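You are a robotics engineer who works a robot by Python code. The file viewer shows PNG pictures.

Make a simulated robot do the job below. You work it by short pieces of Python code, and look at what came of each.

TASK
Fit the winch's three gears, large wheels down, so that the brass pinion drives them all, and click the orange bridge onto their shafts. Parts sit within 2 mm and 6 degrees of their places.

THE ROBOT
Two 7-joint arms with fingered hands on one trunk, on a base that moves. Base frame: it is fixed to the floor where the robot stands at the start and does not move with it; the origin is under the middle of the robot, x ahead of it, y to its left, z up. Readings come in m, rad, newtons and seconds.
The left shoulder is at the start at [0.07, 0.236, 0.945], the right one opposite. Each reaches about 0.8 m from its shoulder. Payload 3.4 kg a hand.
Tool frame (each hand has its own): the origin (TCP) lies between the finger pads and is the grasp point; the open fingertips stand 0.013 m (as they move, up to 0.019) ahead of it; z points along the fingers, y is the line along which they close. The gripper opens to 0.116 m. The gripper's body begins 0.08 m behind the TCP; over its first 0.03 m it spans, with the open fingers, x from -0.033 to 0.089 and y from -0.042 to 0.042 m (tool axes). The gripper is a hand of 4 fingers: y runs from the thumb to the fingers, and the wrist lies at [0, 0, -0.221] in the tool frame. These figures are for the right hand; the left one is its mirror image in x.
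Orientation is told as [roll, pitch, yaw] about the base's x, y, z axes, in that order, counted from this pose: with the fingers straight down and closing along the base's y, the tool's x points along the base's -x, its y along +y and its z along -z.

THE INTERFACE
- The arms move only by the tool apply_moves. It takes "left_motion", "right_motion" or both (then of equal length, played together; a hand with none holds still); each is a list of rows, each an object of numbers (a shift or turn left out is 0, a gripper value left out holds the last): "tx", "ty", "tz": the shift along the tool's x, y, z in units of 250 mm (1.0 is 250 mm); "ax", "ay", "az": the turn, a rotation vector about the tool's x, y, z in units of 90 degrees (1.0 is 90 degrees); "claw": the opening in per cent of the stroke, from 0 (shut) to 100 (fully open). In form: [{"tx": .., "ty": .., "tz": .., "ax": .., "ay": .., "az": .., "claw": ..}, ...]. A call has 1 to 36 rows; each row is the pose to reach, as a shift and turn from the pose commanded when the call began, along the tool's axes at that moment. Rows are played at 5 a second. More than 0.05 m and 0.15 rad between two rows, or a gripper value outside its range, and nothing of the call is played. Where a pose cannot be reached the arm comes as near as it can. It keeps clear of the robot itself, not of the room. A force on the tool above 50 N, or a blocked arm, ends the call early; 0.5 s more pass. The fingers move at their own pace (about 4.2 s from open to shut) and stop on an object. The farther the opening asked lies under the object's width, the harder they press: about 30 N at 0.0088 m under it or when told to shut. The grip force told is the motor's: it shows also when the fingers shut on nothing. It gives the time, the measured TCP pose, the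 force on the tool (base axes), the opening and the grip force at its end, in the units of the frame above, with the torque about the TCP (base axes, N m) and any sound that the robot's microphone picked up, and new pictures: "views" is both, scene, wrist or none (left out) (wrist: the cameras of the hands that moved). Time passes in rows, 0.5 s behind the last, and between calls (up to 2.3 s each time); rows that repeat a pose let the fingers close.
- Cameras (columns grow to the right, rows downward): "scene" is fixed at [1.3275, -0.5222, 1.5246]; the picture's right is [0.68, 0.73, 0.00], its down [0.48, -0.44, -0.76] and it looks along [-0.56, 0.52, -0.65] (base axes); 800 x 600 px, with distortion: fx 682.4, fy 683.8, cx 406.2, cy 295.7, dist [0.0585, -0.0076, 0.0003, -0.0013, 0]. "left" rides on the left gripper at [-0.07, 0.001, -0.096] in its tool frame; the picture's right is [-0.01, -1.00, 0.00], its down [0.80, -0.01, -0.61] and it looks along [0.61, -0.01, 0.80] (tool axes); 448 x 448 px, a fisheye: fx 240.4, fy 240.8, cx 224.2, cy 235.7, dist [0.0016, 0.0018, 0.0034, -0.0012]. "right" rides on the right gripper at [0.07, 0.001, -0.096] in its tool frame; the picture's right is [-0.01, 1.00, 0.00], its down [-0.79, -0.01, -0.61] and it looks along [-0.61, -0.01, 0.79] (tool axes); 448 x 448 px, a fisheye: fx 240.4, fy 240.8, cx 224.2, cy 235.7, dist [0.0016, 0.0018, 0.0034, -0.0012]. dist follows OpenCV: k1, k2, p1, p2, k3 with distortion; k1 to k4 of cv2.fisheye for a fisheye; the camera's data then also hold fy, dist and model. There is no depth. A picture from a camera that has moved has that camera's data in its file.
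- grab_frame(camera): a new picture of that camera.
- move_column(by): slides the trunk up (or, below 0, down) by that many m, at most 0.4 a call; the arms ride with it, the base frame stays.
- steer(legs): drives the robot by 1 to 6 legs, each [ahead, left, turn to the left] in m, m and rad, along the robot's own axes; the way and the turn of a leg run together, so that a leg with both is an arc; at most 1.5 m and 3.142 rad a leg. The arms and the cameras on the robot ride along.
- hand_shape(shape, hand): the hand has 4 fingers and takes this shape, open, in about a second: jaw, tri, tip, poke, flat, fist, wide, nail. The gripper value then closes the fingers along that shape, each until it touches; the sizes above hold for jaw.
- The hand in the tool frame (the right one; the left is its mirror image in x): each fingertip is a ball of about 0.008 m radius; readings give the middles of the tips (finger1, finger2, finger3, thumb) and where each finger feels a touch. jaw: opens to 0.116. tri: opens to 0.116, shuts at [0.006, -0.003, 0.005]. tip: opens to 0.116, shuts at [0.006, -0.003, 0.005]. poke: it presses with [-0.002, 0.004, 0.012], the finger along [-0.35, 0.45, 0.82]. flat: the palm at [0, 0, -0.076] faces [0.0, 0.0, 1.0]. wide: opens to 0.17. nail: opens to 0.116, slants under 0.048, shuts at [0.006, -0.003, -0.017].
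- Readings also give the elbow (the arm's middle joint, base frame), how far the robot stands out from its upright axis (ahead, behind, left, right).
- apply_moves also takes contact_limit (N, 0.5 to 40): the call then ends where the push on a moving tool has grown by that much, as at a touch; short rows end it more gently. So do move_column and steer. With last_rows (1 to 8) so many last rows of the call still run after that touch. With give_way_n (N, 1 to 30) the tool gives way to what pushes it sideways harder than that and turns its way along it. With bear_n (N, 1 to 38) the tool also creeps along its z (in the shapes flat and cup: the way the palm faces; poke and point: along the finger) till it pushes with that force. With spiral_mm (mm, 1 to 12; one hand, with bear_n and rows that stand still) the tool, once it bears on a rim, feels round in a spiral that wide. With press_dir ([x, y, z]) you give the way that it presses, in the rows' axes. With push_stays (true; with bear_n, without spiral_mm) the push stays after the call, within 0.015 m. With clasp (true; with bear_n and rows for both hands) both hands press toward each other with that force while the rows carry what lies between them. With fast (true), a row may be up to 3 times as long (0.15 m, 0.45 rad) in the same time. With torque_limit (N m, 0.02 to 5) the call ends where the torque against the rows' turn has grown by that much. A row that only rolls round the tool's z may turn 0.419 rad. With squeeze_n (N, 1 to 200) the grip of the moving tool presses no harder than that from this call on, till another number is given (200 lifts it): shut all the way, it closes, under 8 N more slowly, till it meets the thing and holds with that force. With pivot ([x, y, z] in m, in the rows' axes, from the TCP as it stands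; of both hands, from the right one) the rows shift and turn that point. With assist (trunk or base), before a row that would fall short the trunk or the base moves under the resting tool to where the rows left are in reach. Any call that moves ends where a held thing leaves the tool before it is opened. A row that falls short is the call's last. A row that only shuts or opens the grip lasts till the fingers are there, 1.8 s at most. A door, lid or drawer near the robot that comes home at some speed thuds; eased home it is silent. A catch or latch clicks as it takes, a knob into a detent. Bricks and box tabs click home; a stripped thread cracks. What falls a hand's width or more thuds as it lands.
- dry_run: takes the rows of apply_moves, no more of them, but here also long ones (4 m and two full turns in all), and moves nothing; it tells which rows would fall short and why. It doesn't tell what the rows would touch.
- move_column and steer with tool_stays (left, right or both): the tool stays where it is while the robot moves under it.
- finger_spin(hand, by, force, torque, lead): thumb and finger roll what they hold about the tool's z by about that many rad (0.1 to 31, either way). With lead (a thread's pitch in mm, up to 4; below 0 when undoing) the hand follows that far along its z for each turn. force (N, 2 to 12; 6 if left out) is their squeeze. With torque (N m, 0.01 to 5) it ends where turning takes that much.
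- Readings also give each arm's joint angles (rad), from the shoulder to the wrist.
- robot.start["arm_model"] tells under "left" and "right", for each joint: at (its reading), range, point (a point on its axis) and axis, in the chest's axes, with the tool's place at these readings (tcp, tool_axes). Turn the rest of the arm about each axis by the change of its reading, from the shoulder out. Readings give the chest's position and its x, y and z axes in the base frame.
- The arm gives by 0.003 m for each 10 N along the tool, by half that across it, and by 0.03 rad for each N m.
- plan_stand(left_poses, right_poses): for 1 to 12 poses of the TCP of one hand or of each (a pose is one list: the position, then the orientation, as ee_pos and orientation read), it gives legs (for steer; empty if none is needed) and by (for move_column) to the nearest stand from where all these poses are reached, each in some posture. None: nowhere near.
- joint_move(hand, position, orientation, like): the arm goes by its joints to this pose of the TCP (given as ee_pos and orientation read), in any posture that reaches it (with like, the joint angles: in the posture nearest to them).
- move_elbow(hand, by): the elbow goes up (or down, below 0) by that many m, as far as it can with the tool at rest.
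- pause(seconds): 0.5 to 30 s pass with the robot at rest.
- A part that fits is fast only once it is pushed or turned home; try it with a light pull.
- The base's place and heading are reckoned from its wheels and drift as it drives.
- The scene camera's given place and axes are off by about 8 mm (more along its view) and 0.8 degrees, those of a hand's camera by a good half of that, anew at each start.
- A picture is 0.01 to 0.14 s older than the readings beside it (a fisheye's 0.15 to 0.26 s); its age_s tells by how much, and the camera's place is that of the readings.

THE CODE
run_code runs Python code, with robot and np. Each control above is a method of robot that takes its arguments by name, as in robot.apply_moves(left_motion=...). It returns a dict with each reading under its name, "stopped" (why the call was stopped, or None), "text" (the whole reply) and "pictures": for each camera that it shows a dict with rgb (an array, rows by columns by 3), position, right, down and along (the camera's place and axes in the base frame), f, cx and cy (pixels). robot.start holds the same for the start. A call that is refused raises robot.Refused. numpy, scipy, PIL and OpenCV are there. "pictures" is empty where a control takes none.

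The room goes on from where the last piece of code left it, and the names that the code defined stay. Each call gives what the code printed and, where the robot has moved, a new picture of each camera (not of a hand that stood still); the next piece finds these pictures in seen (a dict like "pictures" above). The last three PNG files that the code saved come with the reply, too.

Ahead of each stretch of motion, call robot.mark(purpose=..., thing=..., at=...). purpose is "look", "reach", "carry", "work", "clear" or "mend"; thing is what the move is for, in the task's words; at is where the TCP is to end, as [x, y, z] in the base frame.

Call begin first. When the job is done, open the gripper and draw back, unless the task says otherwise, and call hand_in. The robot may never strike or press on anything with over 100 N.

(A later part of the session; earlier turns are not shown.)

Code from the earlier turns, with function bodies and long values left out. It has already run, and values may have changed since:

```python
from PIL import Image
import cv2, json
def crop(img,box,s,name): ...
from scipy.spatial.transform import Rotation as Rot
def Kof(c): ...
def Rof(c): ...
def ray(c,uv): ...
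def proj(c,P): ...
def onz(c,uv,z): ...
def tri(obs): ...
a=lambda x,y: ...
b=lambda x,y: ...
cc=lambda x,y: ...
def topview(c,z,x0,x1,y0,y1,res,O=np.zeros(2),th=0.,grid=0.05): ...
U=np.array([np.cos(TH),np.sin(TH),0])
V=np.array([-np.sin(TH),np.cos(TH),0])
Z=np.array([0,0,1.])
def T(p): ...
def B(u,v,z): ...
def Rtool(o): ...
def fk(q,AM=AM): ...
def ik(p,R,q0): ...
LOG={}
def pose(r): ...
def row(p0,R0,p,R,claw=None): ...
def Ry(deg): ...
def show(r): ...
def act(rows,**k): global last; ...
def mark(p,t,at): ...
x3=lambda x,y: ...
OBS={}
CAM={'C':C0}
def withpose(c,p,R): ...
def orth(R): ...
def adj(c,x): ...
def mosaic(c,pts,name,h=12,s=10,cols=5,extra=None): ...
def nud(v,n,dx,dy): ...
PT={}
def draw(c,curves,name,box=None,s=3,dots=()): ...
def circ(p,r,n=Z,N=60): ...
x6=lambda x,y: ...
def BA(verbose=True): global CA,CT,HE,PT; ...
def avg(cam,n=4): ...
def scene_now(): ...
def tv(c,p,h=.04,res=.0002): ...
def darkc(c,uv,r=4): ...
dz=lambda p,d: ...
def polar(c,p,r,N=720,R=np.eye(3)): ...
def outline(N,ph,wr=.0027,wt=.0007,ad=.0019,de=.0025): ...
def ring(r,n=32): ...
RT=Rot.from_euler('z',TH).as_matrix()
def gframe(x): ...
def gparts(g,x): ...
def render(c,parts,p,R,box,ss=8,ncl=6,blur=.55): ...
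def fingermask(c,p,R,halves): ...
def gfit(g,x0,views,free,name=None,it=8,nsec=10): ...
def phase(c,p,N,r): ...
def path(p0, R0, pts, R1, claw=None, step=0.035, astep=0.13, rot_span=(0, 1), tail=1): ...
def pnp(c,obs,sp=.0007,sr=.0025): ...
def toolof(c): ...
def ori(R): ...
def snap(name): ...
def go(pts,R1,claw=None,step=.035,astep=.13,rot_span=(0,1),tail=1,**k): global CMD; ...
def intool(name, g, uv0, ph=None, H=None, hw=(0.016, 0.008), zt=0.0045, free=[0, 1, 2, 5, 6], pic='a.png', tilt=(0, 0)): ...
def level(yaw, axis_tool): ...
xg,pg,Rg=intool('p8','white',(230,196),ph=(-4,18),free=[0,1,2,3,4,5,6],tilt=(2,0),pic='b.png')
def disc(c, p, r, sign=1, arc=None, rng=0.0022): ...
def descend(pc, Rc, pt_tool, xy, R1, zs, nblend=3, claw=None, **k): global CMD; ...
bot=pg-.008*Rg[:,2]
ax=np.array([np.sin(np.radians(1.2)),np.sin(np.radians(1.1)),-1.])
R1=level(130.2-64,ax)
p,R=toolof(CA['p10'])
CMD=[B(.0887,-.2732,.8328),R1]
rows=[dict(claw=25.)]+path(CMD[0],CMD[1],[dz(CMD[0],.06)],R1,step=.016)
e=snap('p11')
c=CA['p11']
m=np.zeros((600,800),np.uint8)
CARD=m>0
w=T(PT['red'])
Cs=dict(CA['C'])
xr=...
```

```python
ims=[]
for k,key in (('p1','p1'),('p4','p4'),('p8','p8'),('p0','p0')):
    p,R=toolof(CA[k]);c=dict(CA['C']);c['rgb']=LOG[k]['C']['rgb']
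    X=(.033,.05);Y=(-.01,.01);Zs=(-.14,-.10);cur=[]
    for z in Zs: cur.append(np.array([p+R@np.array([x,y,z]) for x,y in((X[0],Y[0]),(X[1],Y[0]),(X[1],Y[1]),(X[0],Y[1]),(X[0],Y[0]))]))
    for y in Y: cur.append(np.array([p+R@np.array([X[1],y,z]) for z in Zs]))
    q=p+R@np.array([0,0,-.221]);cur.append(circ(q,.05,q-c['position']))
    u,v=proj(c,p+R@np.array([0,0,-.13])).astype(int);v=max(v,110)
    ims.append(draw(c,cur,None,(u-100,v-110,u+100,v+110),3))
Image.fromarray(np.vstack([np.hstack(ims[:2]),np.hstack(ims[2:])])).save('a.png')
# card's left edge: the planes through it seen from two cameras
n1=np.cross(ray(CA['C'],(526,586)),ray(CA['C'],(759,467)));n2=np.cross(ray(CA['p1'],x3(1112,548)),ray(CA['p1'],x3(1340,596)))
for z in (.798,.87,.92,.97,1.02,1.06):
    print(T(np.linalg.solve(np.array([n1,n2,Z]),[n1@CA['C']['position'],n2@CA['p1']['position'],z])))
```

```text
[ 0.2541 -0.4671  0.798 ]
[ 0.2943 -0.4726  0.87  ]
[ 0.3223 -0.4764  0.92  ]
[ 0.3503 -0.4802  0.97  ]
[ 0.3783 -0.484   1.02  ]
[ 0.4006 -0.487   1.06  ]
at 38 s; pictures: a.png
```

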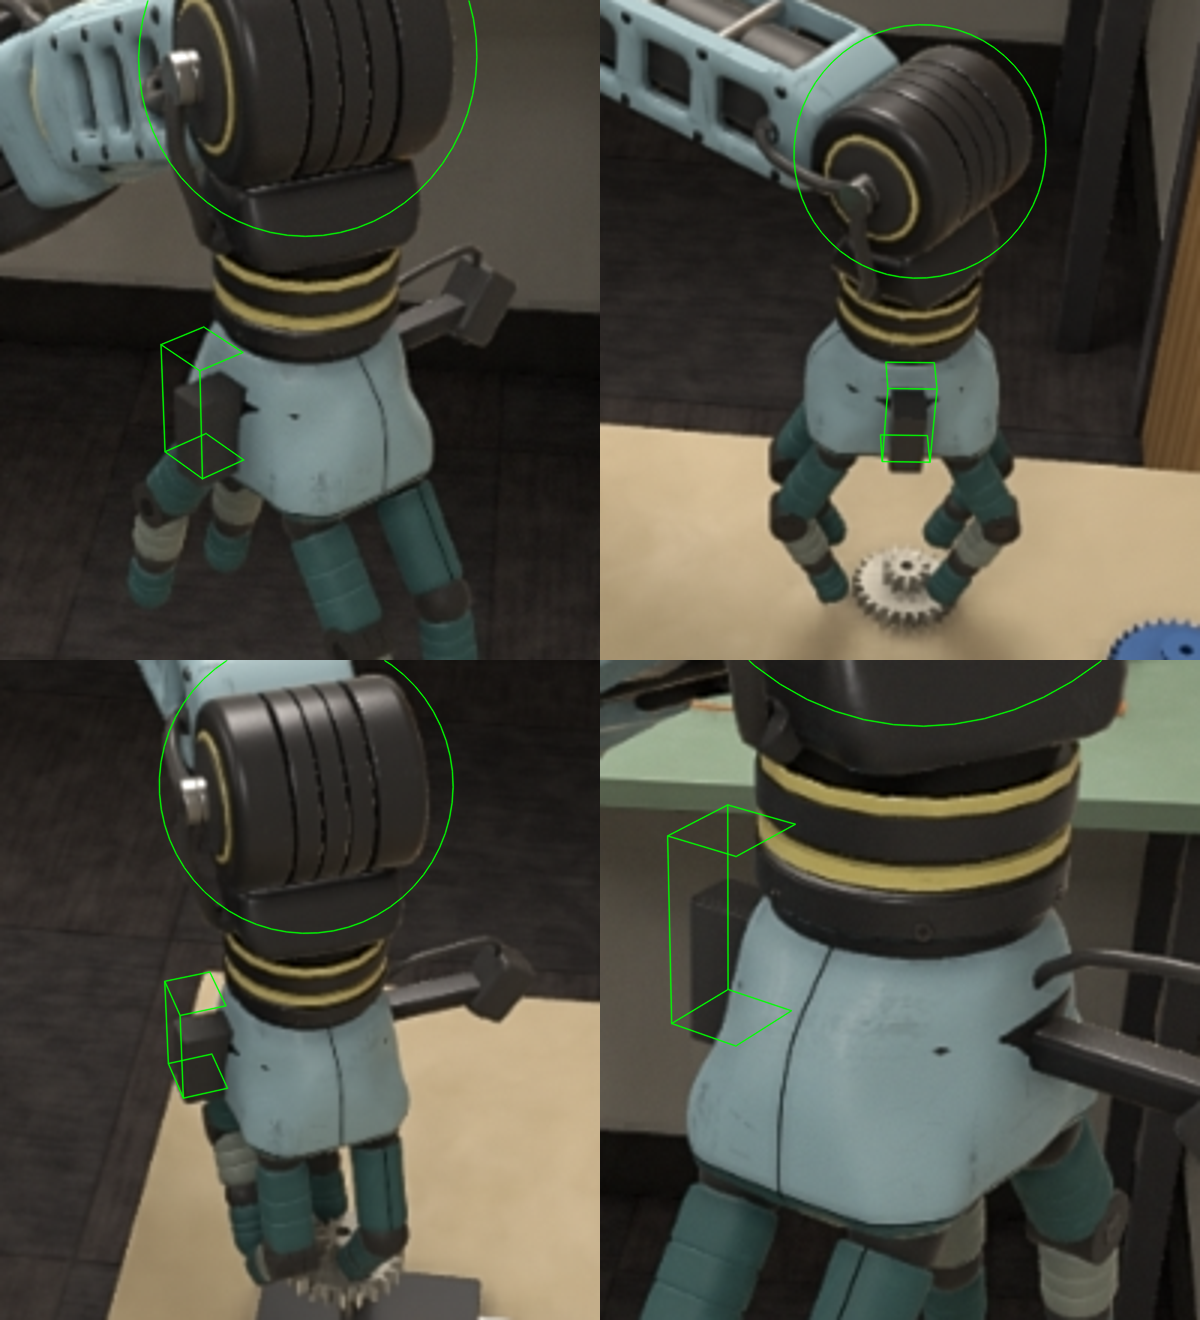

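```python
def lean(yaw,deg): return Ry(yaw)@Rot.from_euler('y',deg,degrees=True).as_matrix()
R1=lean(130.2+6.6,8);print('back of hand shifts',RT.T@R1@np.array([0,0,-.1]),'tool x',RT.T@R1[:,0])
assert (RT.T@R1@np.array([0,0,-.1]))[1]>0
g=PT['red'].copy();g[2]=.836;tgt=g-R1@np.array([-.019,.0005,.005])
rows=path(CMD[0],CMD[1],[B(.28,-.39,.90),tgt],R1,27,step=.035);print(robot.dry_run(left_motion=rows)['text'])
mark('reach','red gear',dz(tgt,-.021))
go([B(.28,-.39,.90),tgt],R1,claw=27.5,step=.035);e=snap('p12');draw(CA['p12'],[],'a.png',dots=list(PT.values()));
```

```text
back of hand shifts [-0.0016  0.0138  0.099 ] tool x [ 0.1138 -0.9837  0.1392]
every row is in reach
left fingertips at the last pose, as now bent (base frame): [[1.14, -0.117, 0.836], [1.168, -0.142, 0.841], [1.198, -0.11, 0.842], [1.171, -0.083, 0.836]]
t 40.5 stopped: None
 T [ 0.3223 -0.4263  0.8429] ori [ -0.0573   7.7922 136.8796]
 left_ee_pos: [1.1688, -0.1126, 0.8429]
 left_force: [1.0, -0.5, 0.1]
 left_moment: [0.0, -0.01, 0.0]
 left_gripper_width: 0.0308
 left_finger_force: 0.1
 left_shape: tri
 left_fingertips: [[-0.0194, 0.0235, 0.0056], [0.0186, 0.0237, 0.0048], [0.019, -0.0239, 0.0032], [-0.0195, -0.0238, 0.0051]]
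 left_joint angles: [1.536, 0.771, -1.621, 1.021, -1.468, 1.386, 0.883]
 left_elbow: [0.8387, -0.1, 1.0893]
 left joints allow a turn about the tool's z of: [3.84, -2.094]
 chest position: [0.6289, -0.5455, 1.0958]
 CMD [ 0.3217 -0.4264  0.8436] [  0.    8.  136.8]
 tool by cam pose [ 0.3206 -0.4281  0.8416] [  0.0435   7.7462 136.7278]
at 40 s; pictures: scene, left, a.png
```

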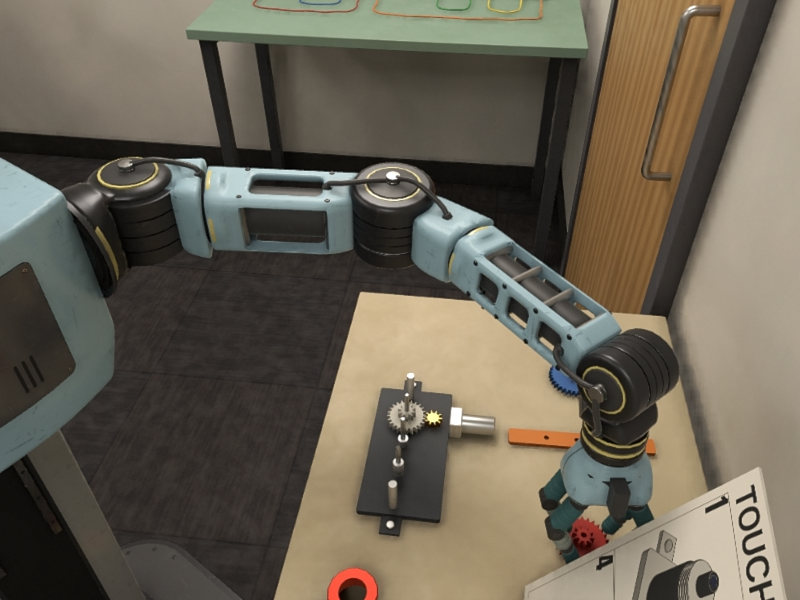

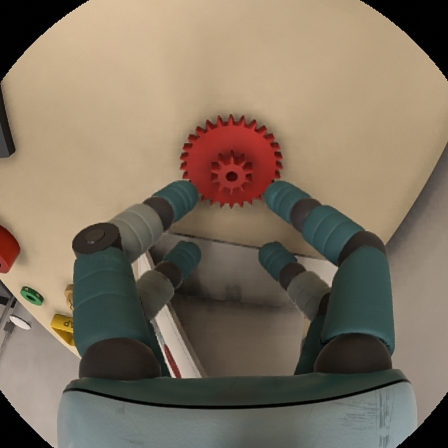

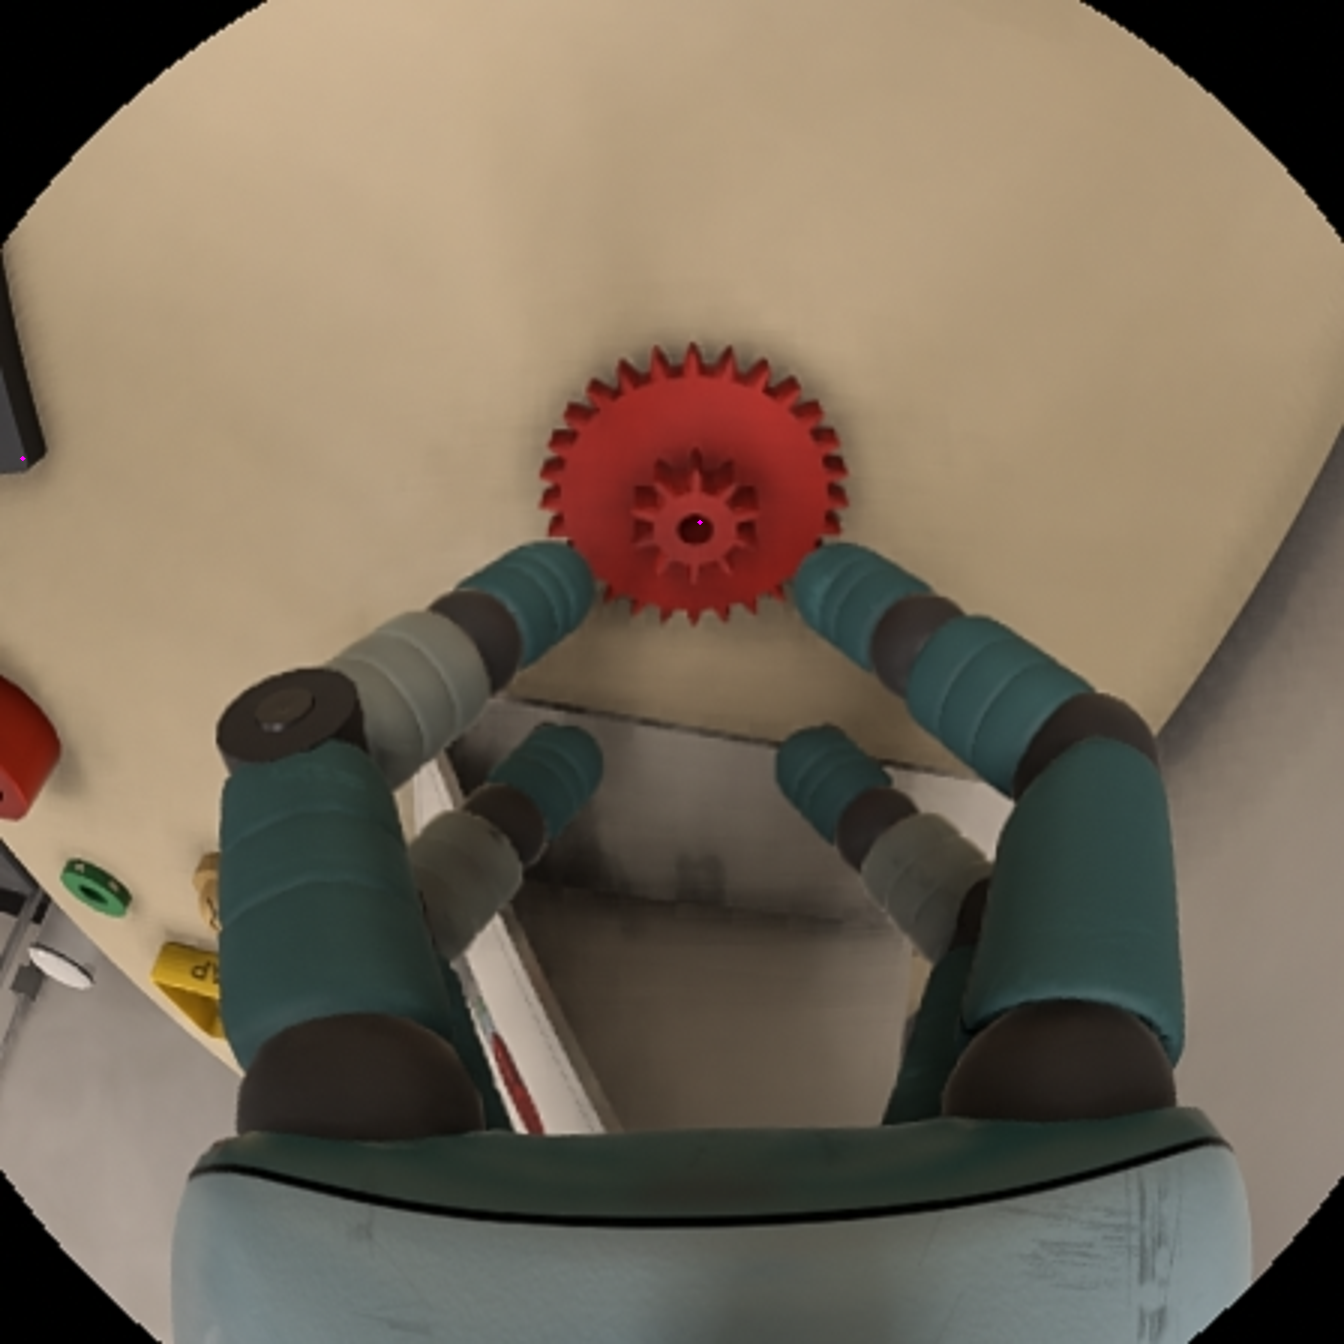

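```python
c=CA['p12'];p,R=toolof(c);fm=fingermask(c,p,R,(.024,.024));h=onz(c,darkc(c,x3(695,528),8),PT['red'][2]);x0=xr.copy();x0[:2]=T(h)[:2]
x=gfit('red',x0,[(c,fm)],[0,1,2,5,6],'b.png',it=14)
assert abs(x[2]-.8063)<.003 and np.linalg.norm(x[:2]-xr[:2])<.004
gp=gframe(x)[0];PIN=np.array([-.019,.0005,.005]);print('pinch now',T(p+R@PIN))
R1=lean(130.2+np.degrees(x[6])+18,8);z0=(p+R@PIN)[2];zc=x[2]+.0088
r=descend(p,R,PIN,gp,R1,list(np.linspace(z0,zc+.003,5)[1:])+[zc+.0015,zc+.0005,zc-.0003,zc-.001,zc-.0017,zc-.0024],contact_limit=3.)
e=snap('p13');intool('p13','red',(230,196),ph=(1,18),hw=(.024,.024),tilt=(-8,0),free=[0,1,2,3,4,5,6]);
```

```text
red uvz [ 0.3186 -0.4106  0.8049] tilt [0. 0.] ph [ -4.8 -10.9] H 0.018 rms 9.0 it 6
pinch now [ 0.318  -0.4101  0.8341]
t 42.6 stopped: stopped in row 8 (left hand): the force on the tool changed by as much as was asked; the commanded pose now lies on the row's line, as far along as the tool got
 T [ 0.3229 -0.4265  0.8247] ori [  0.0573   7.8495 137.2807]
 left_ee_pos: [1.1694, -0.1123, 0.8247]
 left_force: [0.5, -1.0, 0.0]
 left_moment: [-0.01, -0.03, 0.01]
 left_gripper_width: 0.0313
 left_finger_force: 0.1
 left_shape: tri
 left_fingertips: [[-0.0194, 0.0235, 0.0056], [0.0186, 0.0237, 0.0048], [0.019, -0.0239, 0.0032], [-0.0195, -0.0238, 0.0051]]
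 left_touch: [[-0.0234, 0.0266, 0.0138], -, -, -]
 left_joint angles: [1.503, 0.759, -1.625, 0.998, -1.473, 1.353, 0.88]
 left_elbow: [0.8421, -0.0998, 1.0771]
 left joints allow a turn about the tool's z of: [3.84, -2.094]
 chest position: [0.6288, -0.5455, 1.0958]
 stopped in row 8 (left hand): the force on the tool changed by as much as was asked; the commanded pose now lies on the row's line, as far along as the tool got
 tool by cam pose [ 0.3227 -0.428   0.8247] [ -0.072    7.7093 137.2879]
red uvz [-0.0023  0.0209 -0.0151] tilt [ 7.3 -0.3] ph [ 0.7 17.7] H 0.018 rms 8.7 it 12
  hole px [227.2588 194.3641] wheel top in tool [-0.0209  0.0023  0.0151] bottom [-0.0219  0.0022  0.0231] top [-0.0196  0.0023  0.0052]
at 43 s; pictures: scene, left, b.png, a.png
```

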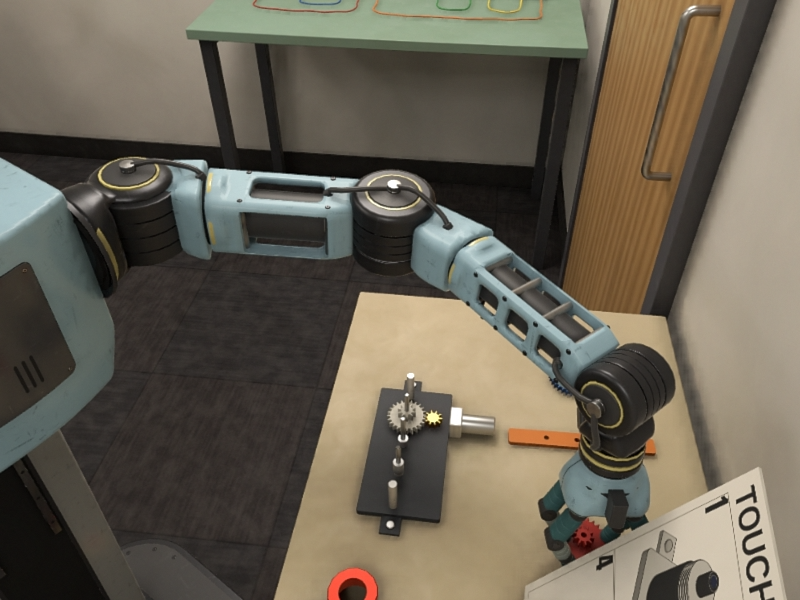

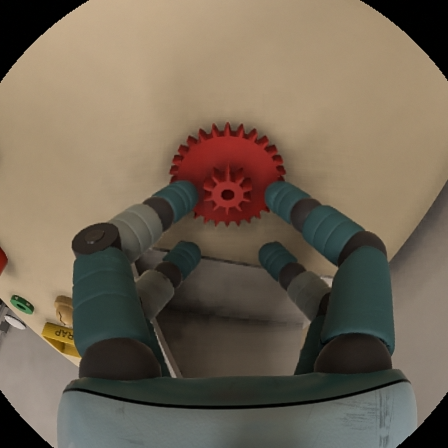

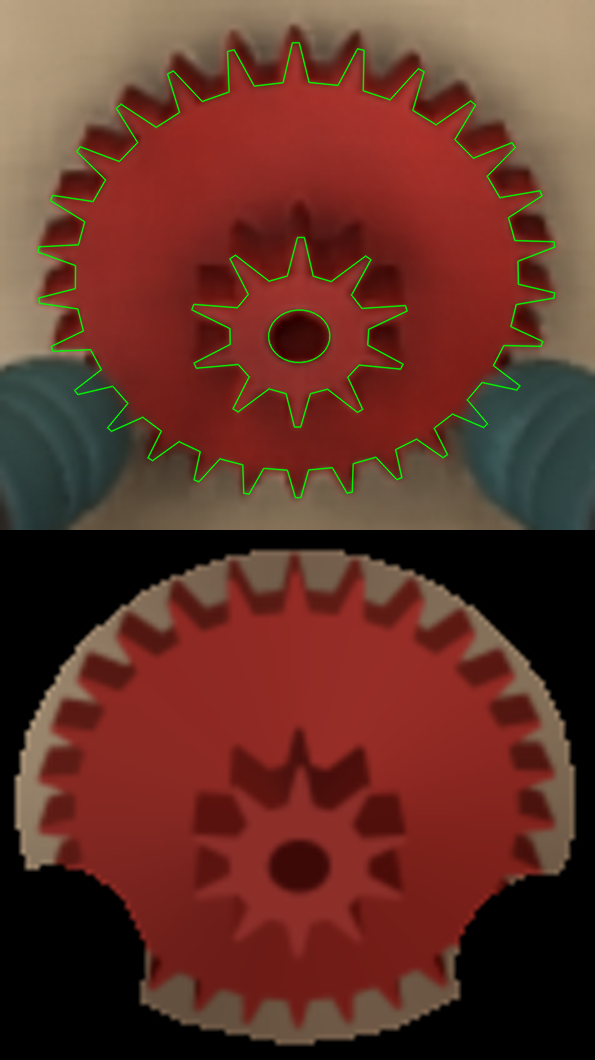

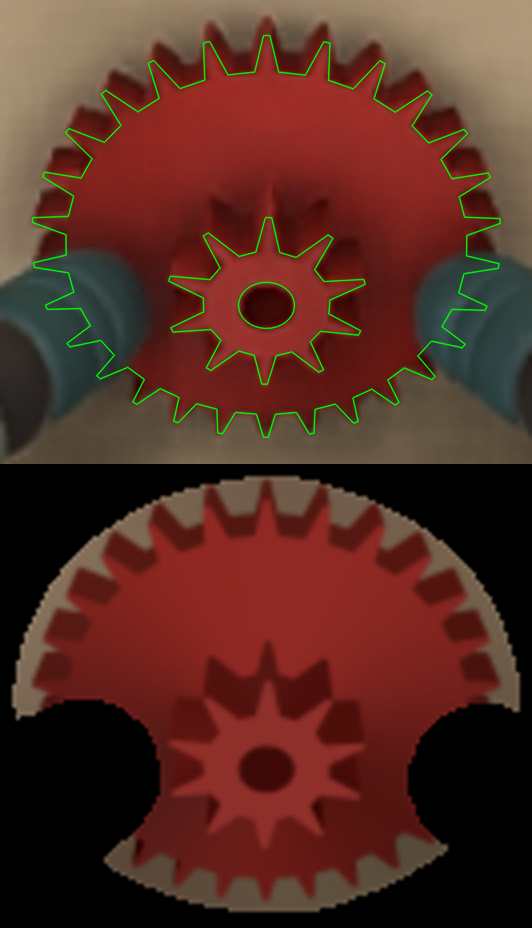

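```python
mm=lambda x=0,y=0,z=0,**k:dict(tx=x/250,ty=y/250,tz=z/250,**k)
act([mm(-.5,1.5,.6,claw=22.),mm(-.7,1.5,1.4,claw=17.),mm(-.8,1.5,2.1,claw=13.),mm(-.8,1.5,2.1),mm(-.8,1.5,2.1),mm(-.8,1.5,2.1)])
e=snap('p14');xg,pg,Rg=intool('p14','red',(230,197),ph=(1,18),tilt=(8,0),free=[0,1,2,3,4,5,6]);
```

```text
t 44.6 stopped: None
 T [ 0.3211 -0.4255  0.8281] ori [ -0.3438   7.6203 137.338 ]
 left_ee_pos: [1.1674, -0.1128, 0.8281]
 left_force: [-1.1, 0.8, 11.5]
 left_mean force: [-0.77, 1.1, 11.46]
 left_moment: [0.19, 0.09, -0.04]
 left_gripper_width: 0.0186
 left_finger_force: 15.3
 left_shape: tri
 left_fingertips: [[-0.0187, 0.0104, 0.0009], [0.0192, 0.005, -0.0005], [0.0184, -0.0062, -0.0001], [-0.0191, -0.0125, 0.0012]]
 left_touch: [[-0.0187, 0.0102, 0.0089], -, -, [-0.0189, -0.0122, 0.0084]]
 left_joint angles: [1.506, 0.761, -1.625, 1.005, -1.478, 1.354, 0.888]
 left_elbow: [0.8402, -0.1002, 1.08]
 left joints allow a turn about the tool's z of: [3.84, -2.094]
 chest position: [0.6279, -0.5466, 1.0945]
 tool by cam pose [ 0.3218 -0.4269  0.8269] [ -0.2897   7.6566 137.2374]
red uvz [ 0.0005  0.0204 -0.018 ] tilt [ 6.8 -0. ] ph [ 1.8 18.2] H 0.018 rms 11.6 it 10
  hole px [232.478  192.4774] wheel top in tool [-0.0204 -0.0005  0.018 ] bottom [-0.0213 -0.0005  0.0259] top [-0.0192 -0.0005  0.008 ]
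at 45 s; pictures: scene, left, a.png
```

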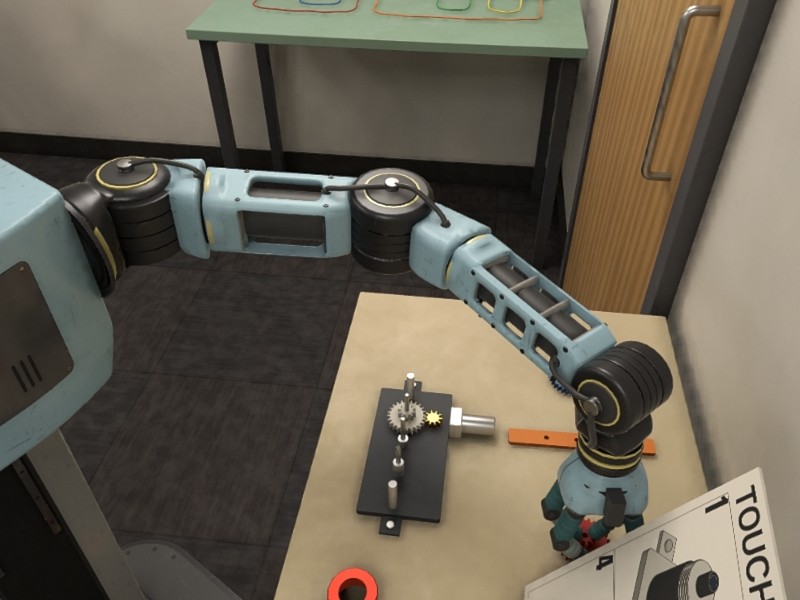

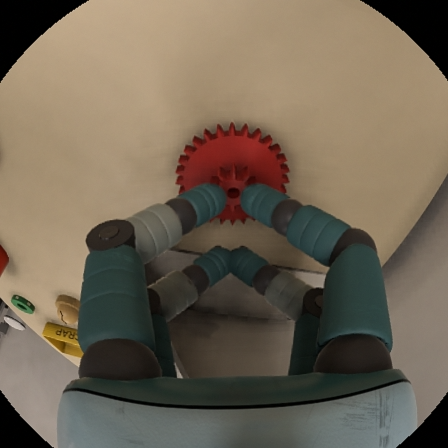

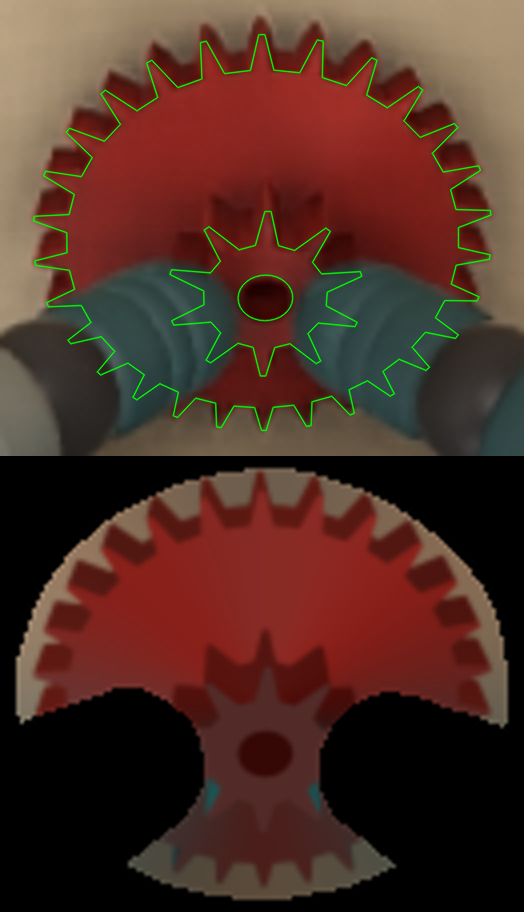

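```python
mark('mend','red gear',B(.3215,-.426,.823))
act([mm(0,0,-1,claw=25.),mm(0,0,-1),mm(0,-.3,0),mm(0,-.3,.3),mm(0,-.3,.3)])
e=snap('p15');xg,pg,Rg=intool('p15','red',(230,197),ph=(1.5,18),hw=(.0225,.0225),tilt=(8,0),free=[0,1,2,3,4,5,6]);
```

```text
t 46.3 stopped: None
 T [ 0.3213 -0.4265  0.8246] ori [ -0.3438   7.7349 137.2807]
 left_ee_pos: [1.1682, -0.1134, 0.8246]
 left_force: [0.6, -0.8, 5.9]
 left_moment: [0.21, 0.02, 0.01]
 left_gripper_width: 0.0297
 left_finger_force: 0.0
 left_shape: tri
 left_fingertips: [[-0.0193, 0.0238, 0.0051], [0.0193, 0.023, 0.0037], [0.0191, -0.0218, 0.005], [-0.0183, -0.0226, 0.0045]]
 left_touch: [-, -, -, [-0.0242, -0.0269, 0.0142]]
 left_joint angles: [1.503, 0.766, -1.625, 1.011, -1.477, 1.349, 0.887]
 left_elbow: [0.8385, -0.0991, 1.082]
 left joints allow a turn about the tool's z of: [3.84, -2.094]
 chest position: [0.6275, -0.5466, 1.0961]
 tool by cam pose [ 0.3211 -0.4258  0.8234] [ -0.2113   7.68   137.238 ]
red uvz [ 0.0005  0.0195 -0.0151] tilt [7.3 0.1] ph [ 1.8 18.7] H 0.018 rms 9.0 it 8
  hole px [233.281  196.8781] wheel top in tool [-0.0195 -0.0005  0.0151] bottom [-0.0206 -0.0005  0.023 ] top [-0.0183 -0.0005  0.0052]
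at 46 s; pictures: scene, left, a.png
```

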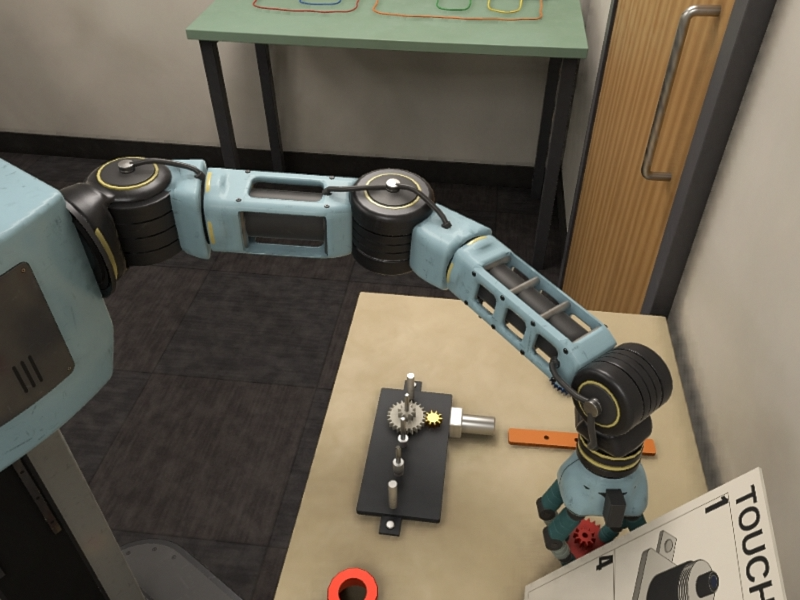

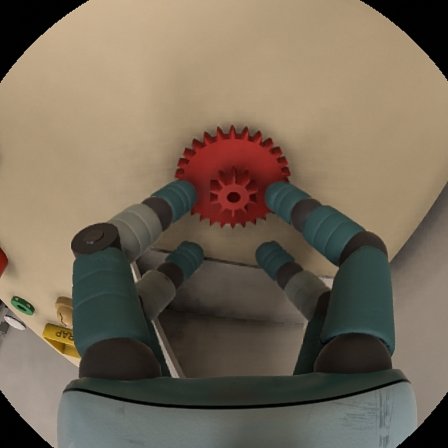

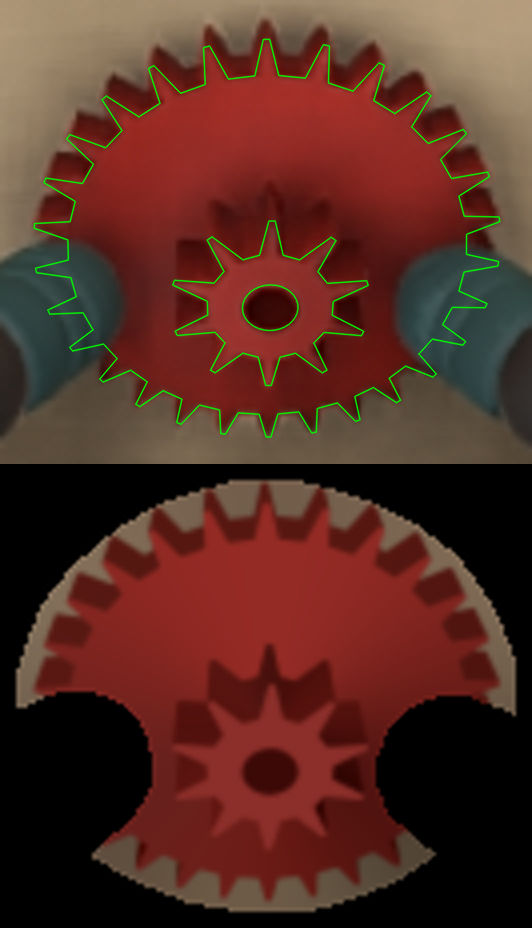

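```python
p,R=toolof(CA['p15']);q=p+R@PIN;R1=lean(137.2+.6,3);xy=q+R@np.array([.0005,-.0008,0])
rows=[]
w=Rot.from_matrix(R.T@R1).as_rotvec()
for f,cl in ((.5,None),(1,None),(1,15.),(1,15.),(1,15.)):
    Ri=R@Rot.from_rotvec(w*f).as_matrix();pi_=q+f*(np.r_[xy[:2],q[2]+.0010]-q)-Ri@PIN;rows.append(row(p,R,pi_,Ri,cl))
act(rows,squeeze_n=3.);CMD=[dz(pi_,-.0017),R1]
e=snap('p16');xg,pg,Rg=intool('p16','red',(230,197),ph=(1.2,18),tilt=(3,0),free=[0,1,2,3,4,5,6]);
```

```text
t 48.0 stopped: None
 T [ 0.3223 -0.4265  0.8238] ori [  0.0573   3.3805 137.9109]
 left_ee_pos: [1.169, -0.1127, 0.8238]
 left_force: [0.2, 0.1, 3.1]
 left_mean force: [0.07, 0.19, 2.39]
 left_moment: [0.06, 0.02, -0.01]
 left_gripper_width: 0.0187
 left_finger_force: 3.1
 left_shape: tri
 left_fingertips: [[-0.0189, 0.0175, 0.0034], [0.0184, 0.0143, 0.0025], [0.0192, -0.0127, 0.0032], [-0.0183, -0.0176, 0.0042]]
 left_touch: [[-0.0191, 0.0129, 0.0059], -, -, [-0.0212, -0.0155, 0.0085]]
 left_joint angles: [1.515, 0.695, -1.651, 0.934, -1.501, 1.403, 0.899]
 left_elbow: [0.8533, -0.1101, 1.0823]
 left joints allow a turn about the tool's z of: [3.84, -2.094]
 chest position: [0.628, -0.5461, 1.0961]
 tool by cam pose [ 0.3221 -0.4272  0.8229] [  0.0052   3.3285 137.9165]
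red uvz [-0.0007  0.0193 -0.015 ] tilt [ 3.2 -0.2] ph [ 1.1 17.7] H 0.018 rms 8.9 it 6
  hole px [230.4766 196.162 ] wheel top in tool [-0.0193  0.0007  0.015 ] bottom [-0.0197  0.0007  0.0229] top [-0.0187  0.0007  0.005 ]
at 48 s; pictures: scene, left, a.png
```

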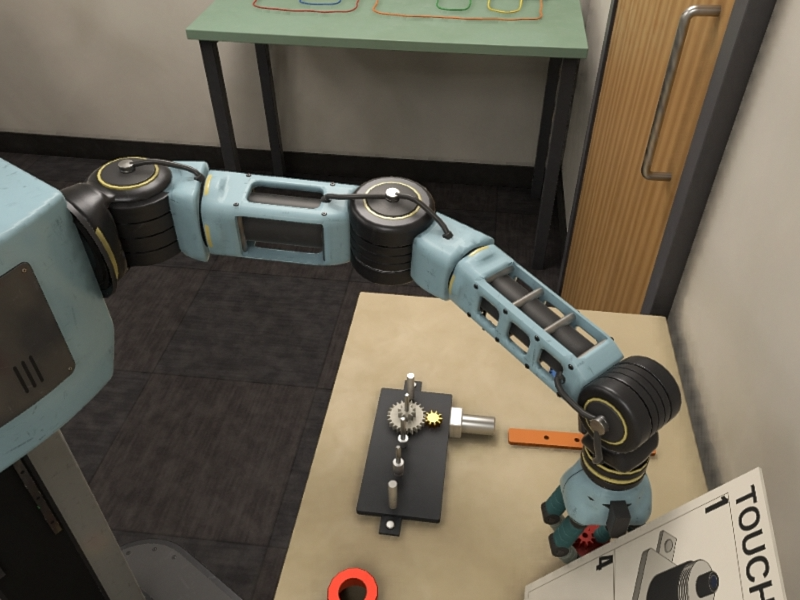

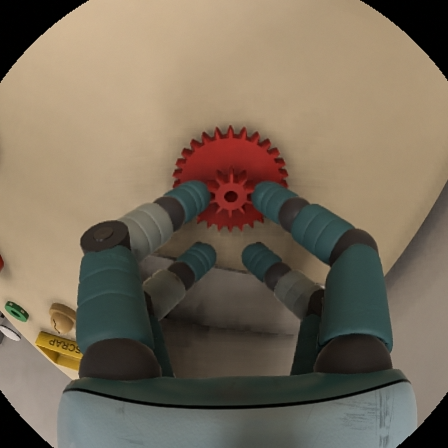

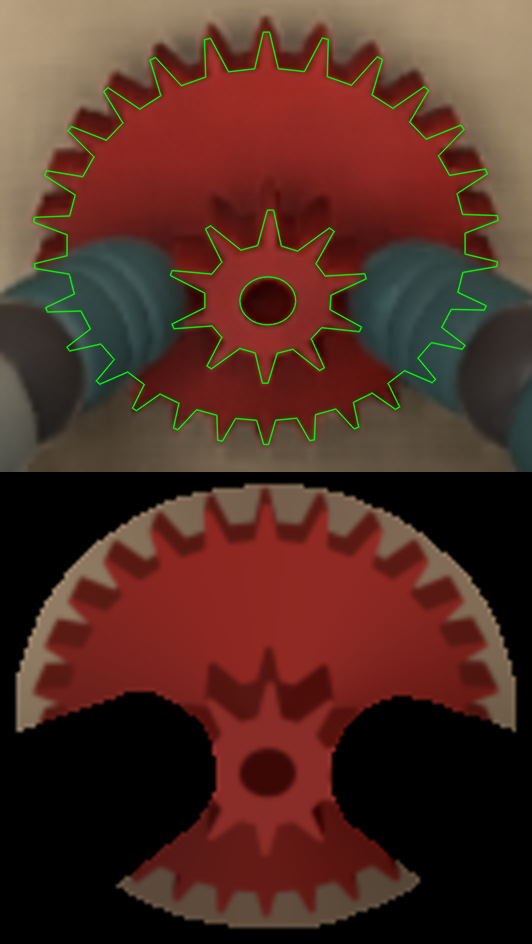

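```python
CMD=[B(.3222,-.4268,.8226),lean(137.9,3.2)]
mark('carry','red gear',np.r_[PT['t2'][:2],.8255]-Ry(68)@np.array([-.019,.001,.015]))
go([dz(CMD[0],.02),dz(CMD[0],.028)+.006*V-.006*U],CMD[1],step=.006)
e=snap('p17');xg,pg,Rg=intool('p17','red',(230,196),ph=(1.2,18),tilt=(3,0),free=[0,1,2,3,4,5,6]);
```

```text
t 49.8 stopped: None
 T [ 0.3175 -0.4217  0.8486] ori [  0.       3.495  137.9682]
 left_ee_pos: [1.1622, -0.1121, 0.8486]
 left_force: [0.4, -1.0, -0.6]
 left_moment: [-0.01, 0.0, 0.01]
 left_gripper_width: 0.0186
 left_finger_force: 2.6
 left_shape: tri
 left_fingertips: [[-0.0189, 0.0175, 0.0034], [0.0184, 0.0143, 0.0025], [0.0186, -0.0123, 0.0035], [-0.0191, -0.0175, 0.0044]]
 left_touch: [[-0.0184, 0.012, 0.0049], -, -, [-0.0185, -0.0102, 0.0053]]
 left_joint angles: [1.56, 0.742, -1.641, 1.007, -1.501, 1.45, 0.929]
 left_elbow: [0.8406, -0.1019, 1.094]
 left joints allow a turn about the tool's z of: [3.84, -2.094]
 chest position: [0.6298, -0.5454, 1.0954]
 CMD [ 0.3162 -0.4208  0.8506] [  0.    3.2 137.9]
 tool by cam pose [ 0.3188 -0.4222  0.8471] [  0.0774   3.4703 137.8345]
red uvz [-0.0008  0.0191 -0.0152] tilt [3.  0.4] ph [ 1.5 18.4] H 0.018 rms 8.6 it 5
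  hole px [230.4652 196.098 ] wheel top in tool [-0.0191  0.0008  0.0152] bottom [-0.0195  0.0008  0.0232] top [-0.0186  0.0007  0.0052]
at 50 s; pictures: scene, left, a.png
```

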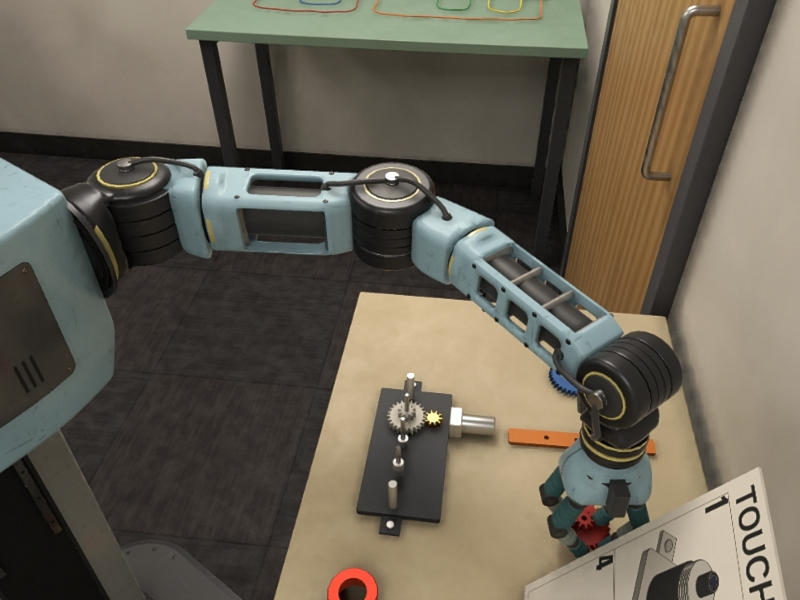

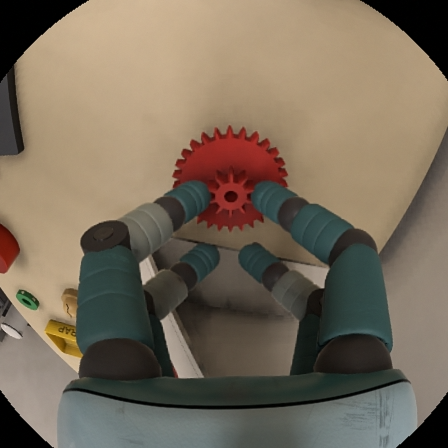

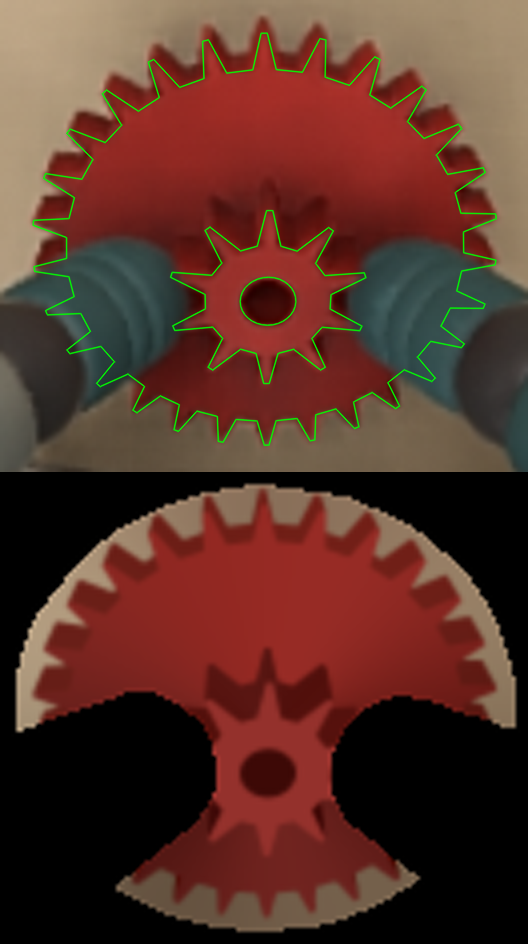

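```python
def locate(name,extra={},discs=(('postA',.0055),('scA',.005)),pin=True):
    c=CA[name];obs=dict(extra)
    for n,r in discs: obs[n]=disc(c,PT[n],r,rng=.0035)
    c=pnp(CAM[name],obs,.0015)
    if pin:
        x=gfit('pin',list(T(PT['pin']))+[0,0,-.015,0,.008],[(c,pinmask(c))],[0,1,5]);obs['pin']=proj(c,gframe(x)[0])
    CA[name]=pnp(CAM[name],obs,.0015);return obs
def pinmask(c):
    I=c['rgb'].astype(int);m=(I[...,2]>105)|((I[...,0]>2*I[...,1])&(I[...,0]>60))
    return cv2.dilate(m.astype(np.uint8),np.ones((3,3)))>0
x5=lambda x,y,o:(o[0]+x/5-.5,o[1]+y/5-.5)
locate('p11',dict(c2=x5(866,571,(100,60)),t1=x5(645,553,(100,60)),scB=x5(1306,813,(100,60))))
w=T(PT['t1']);xW=gfit('white',[w[0],w[1],.817,0,0,np.radians(6.7),np.radians(-9.6),.018],[(CA['p11'],None)],[0,1,2,5,6],'c.png',it=12)
def mesh_phase(small_ph,pa,pb,N):
    d=T(pb)-T(pa);a_=np.degrees(np.arctan2(d[1],d[0]));off=(small_ph-a_+18)%36-18
    return (a_+180-off*10/N+180/N)%(360/N)
want=mesh_phase(np.degrees(xW[6]),PT['t1'],PT['t2'],28);opts=want-np.degrees(xg[5])+360/28*np.arange(-7,0);print(want,opts)
rel=opts[np.argmin(abs(opts+59))]
bot=pg-.008*Rg[:,2];R1=level(130.2+rel,Rg[:,2]);tgt=np.r_[PT['t2'][:2],.866]-R1@bot
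go([B(.28,-.36,.90),dz(tgt,.02)+.02*U,tgt],R1,step=.025,astep=.13,rot_span=(.18,1),tail=2)
e=snap('p18');xg,pg,Rg=intool('p18','red',(230,196),ph=(1.5,18),tilt=(3,0),free=[0,1,2,3,4,5,6],pic='b.png')
draw(CA['p18'],[],'a.png',dots=list(PT.values()));
```

```text
pnp [ 0.0015 -0.0014  0.0032  0.0018 -0.0009  0.0005] 8.9
pin uvz [ 0.1387 -0.2638  0.8161] tilt [0. 0.] ph [-0.5  0. ] H 0.008 rms 9.5 it 4
pnp [ 0.0017 -0.0011  0.0025  0.0025 -0.0005 -0.0002] 11.1
white uvz [ 0.1051 -0.2637  0.8169] tilt [0. 0.] ph [ 7.  -8.8] H 0.018 rms 20.3 it 11
2.5412313173273553 [-88.9095 -76.0524 -63.1953 -50.3381 -37.481  -24.6238 -11.7667]
t 53.1 stopped: None
 T [ 0.0902 -0.3089  0.8896] ori [-0.6303  2.8648 67.0361]
 left_ee_pos: [0.9158, -0.1727, 0.8896]
 left_force: [0.0, 0.2, -0.7]
 left_mean force: [-0.02, -0.28, 0.13]
 left_moment: [0.01, 0.02, 0.0]
 left_gripper_width: 0.0183
 left_finger_force: 3.9
 left_shape: tri
 left_fingertips: [[-0.0189, 0.0175, 0.0034], [0.0184, 0.0143, 0.0025], [0.0186, -0.0123, 0.0035], [-0.0191, -0.0175, 0.0044]]
 left_touch: [[-0.0186, 0.0127, 0.005], -, -, [-0.018, -0.0103, 0.0051]]
 left_joint angles: [1.602, 1.546, -1.545, 2.271, -1.487, 1.595, 0.155]
 left_elbow: [0.645, -0.028, 1.0975]
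 left joints allow a turn about the tool's z of: [3.142, -2.793]
 chest position: [0.6282, -0.5457, 1.0953]
 CMD [ 0.0887 -0.3106  0.8902] [-0.4219  2.9954 66.9937]
 tool by cam pose [ 0.0911 -0.3109  0.8889] [-0.5328  2.7935 67.0649]
red uvz [-0.0008  0.0193 -0.0148] tilt [3.2 0.4] ph [ 1.4 18.2] H 0.018 rms 14.0 it 7
  hole px [230.2796 197.2639] wheel top in tool [-0.0193  0.0008  0.0148] bottom [-0.0197  0.0009  0.0228] top [-0.0187  0.0008  0.0048]
at 53 s; pictures: scene, left, c.png, b.png, a.png
```

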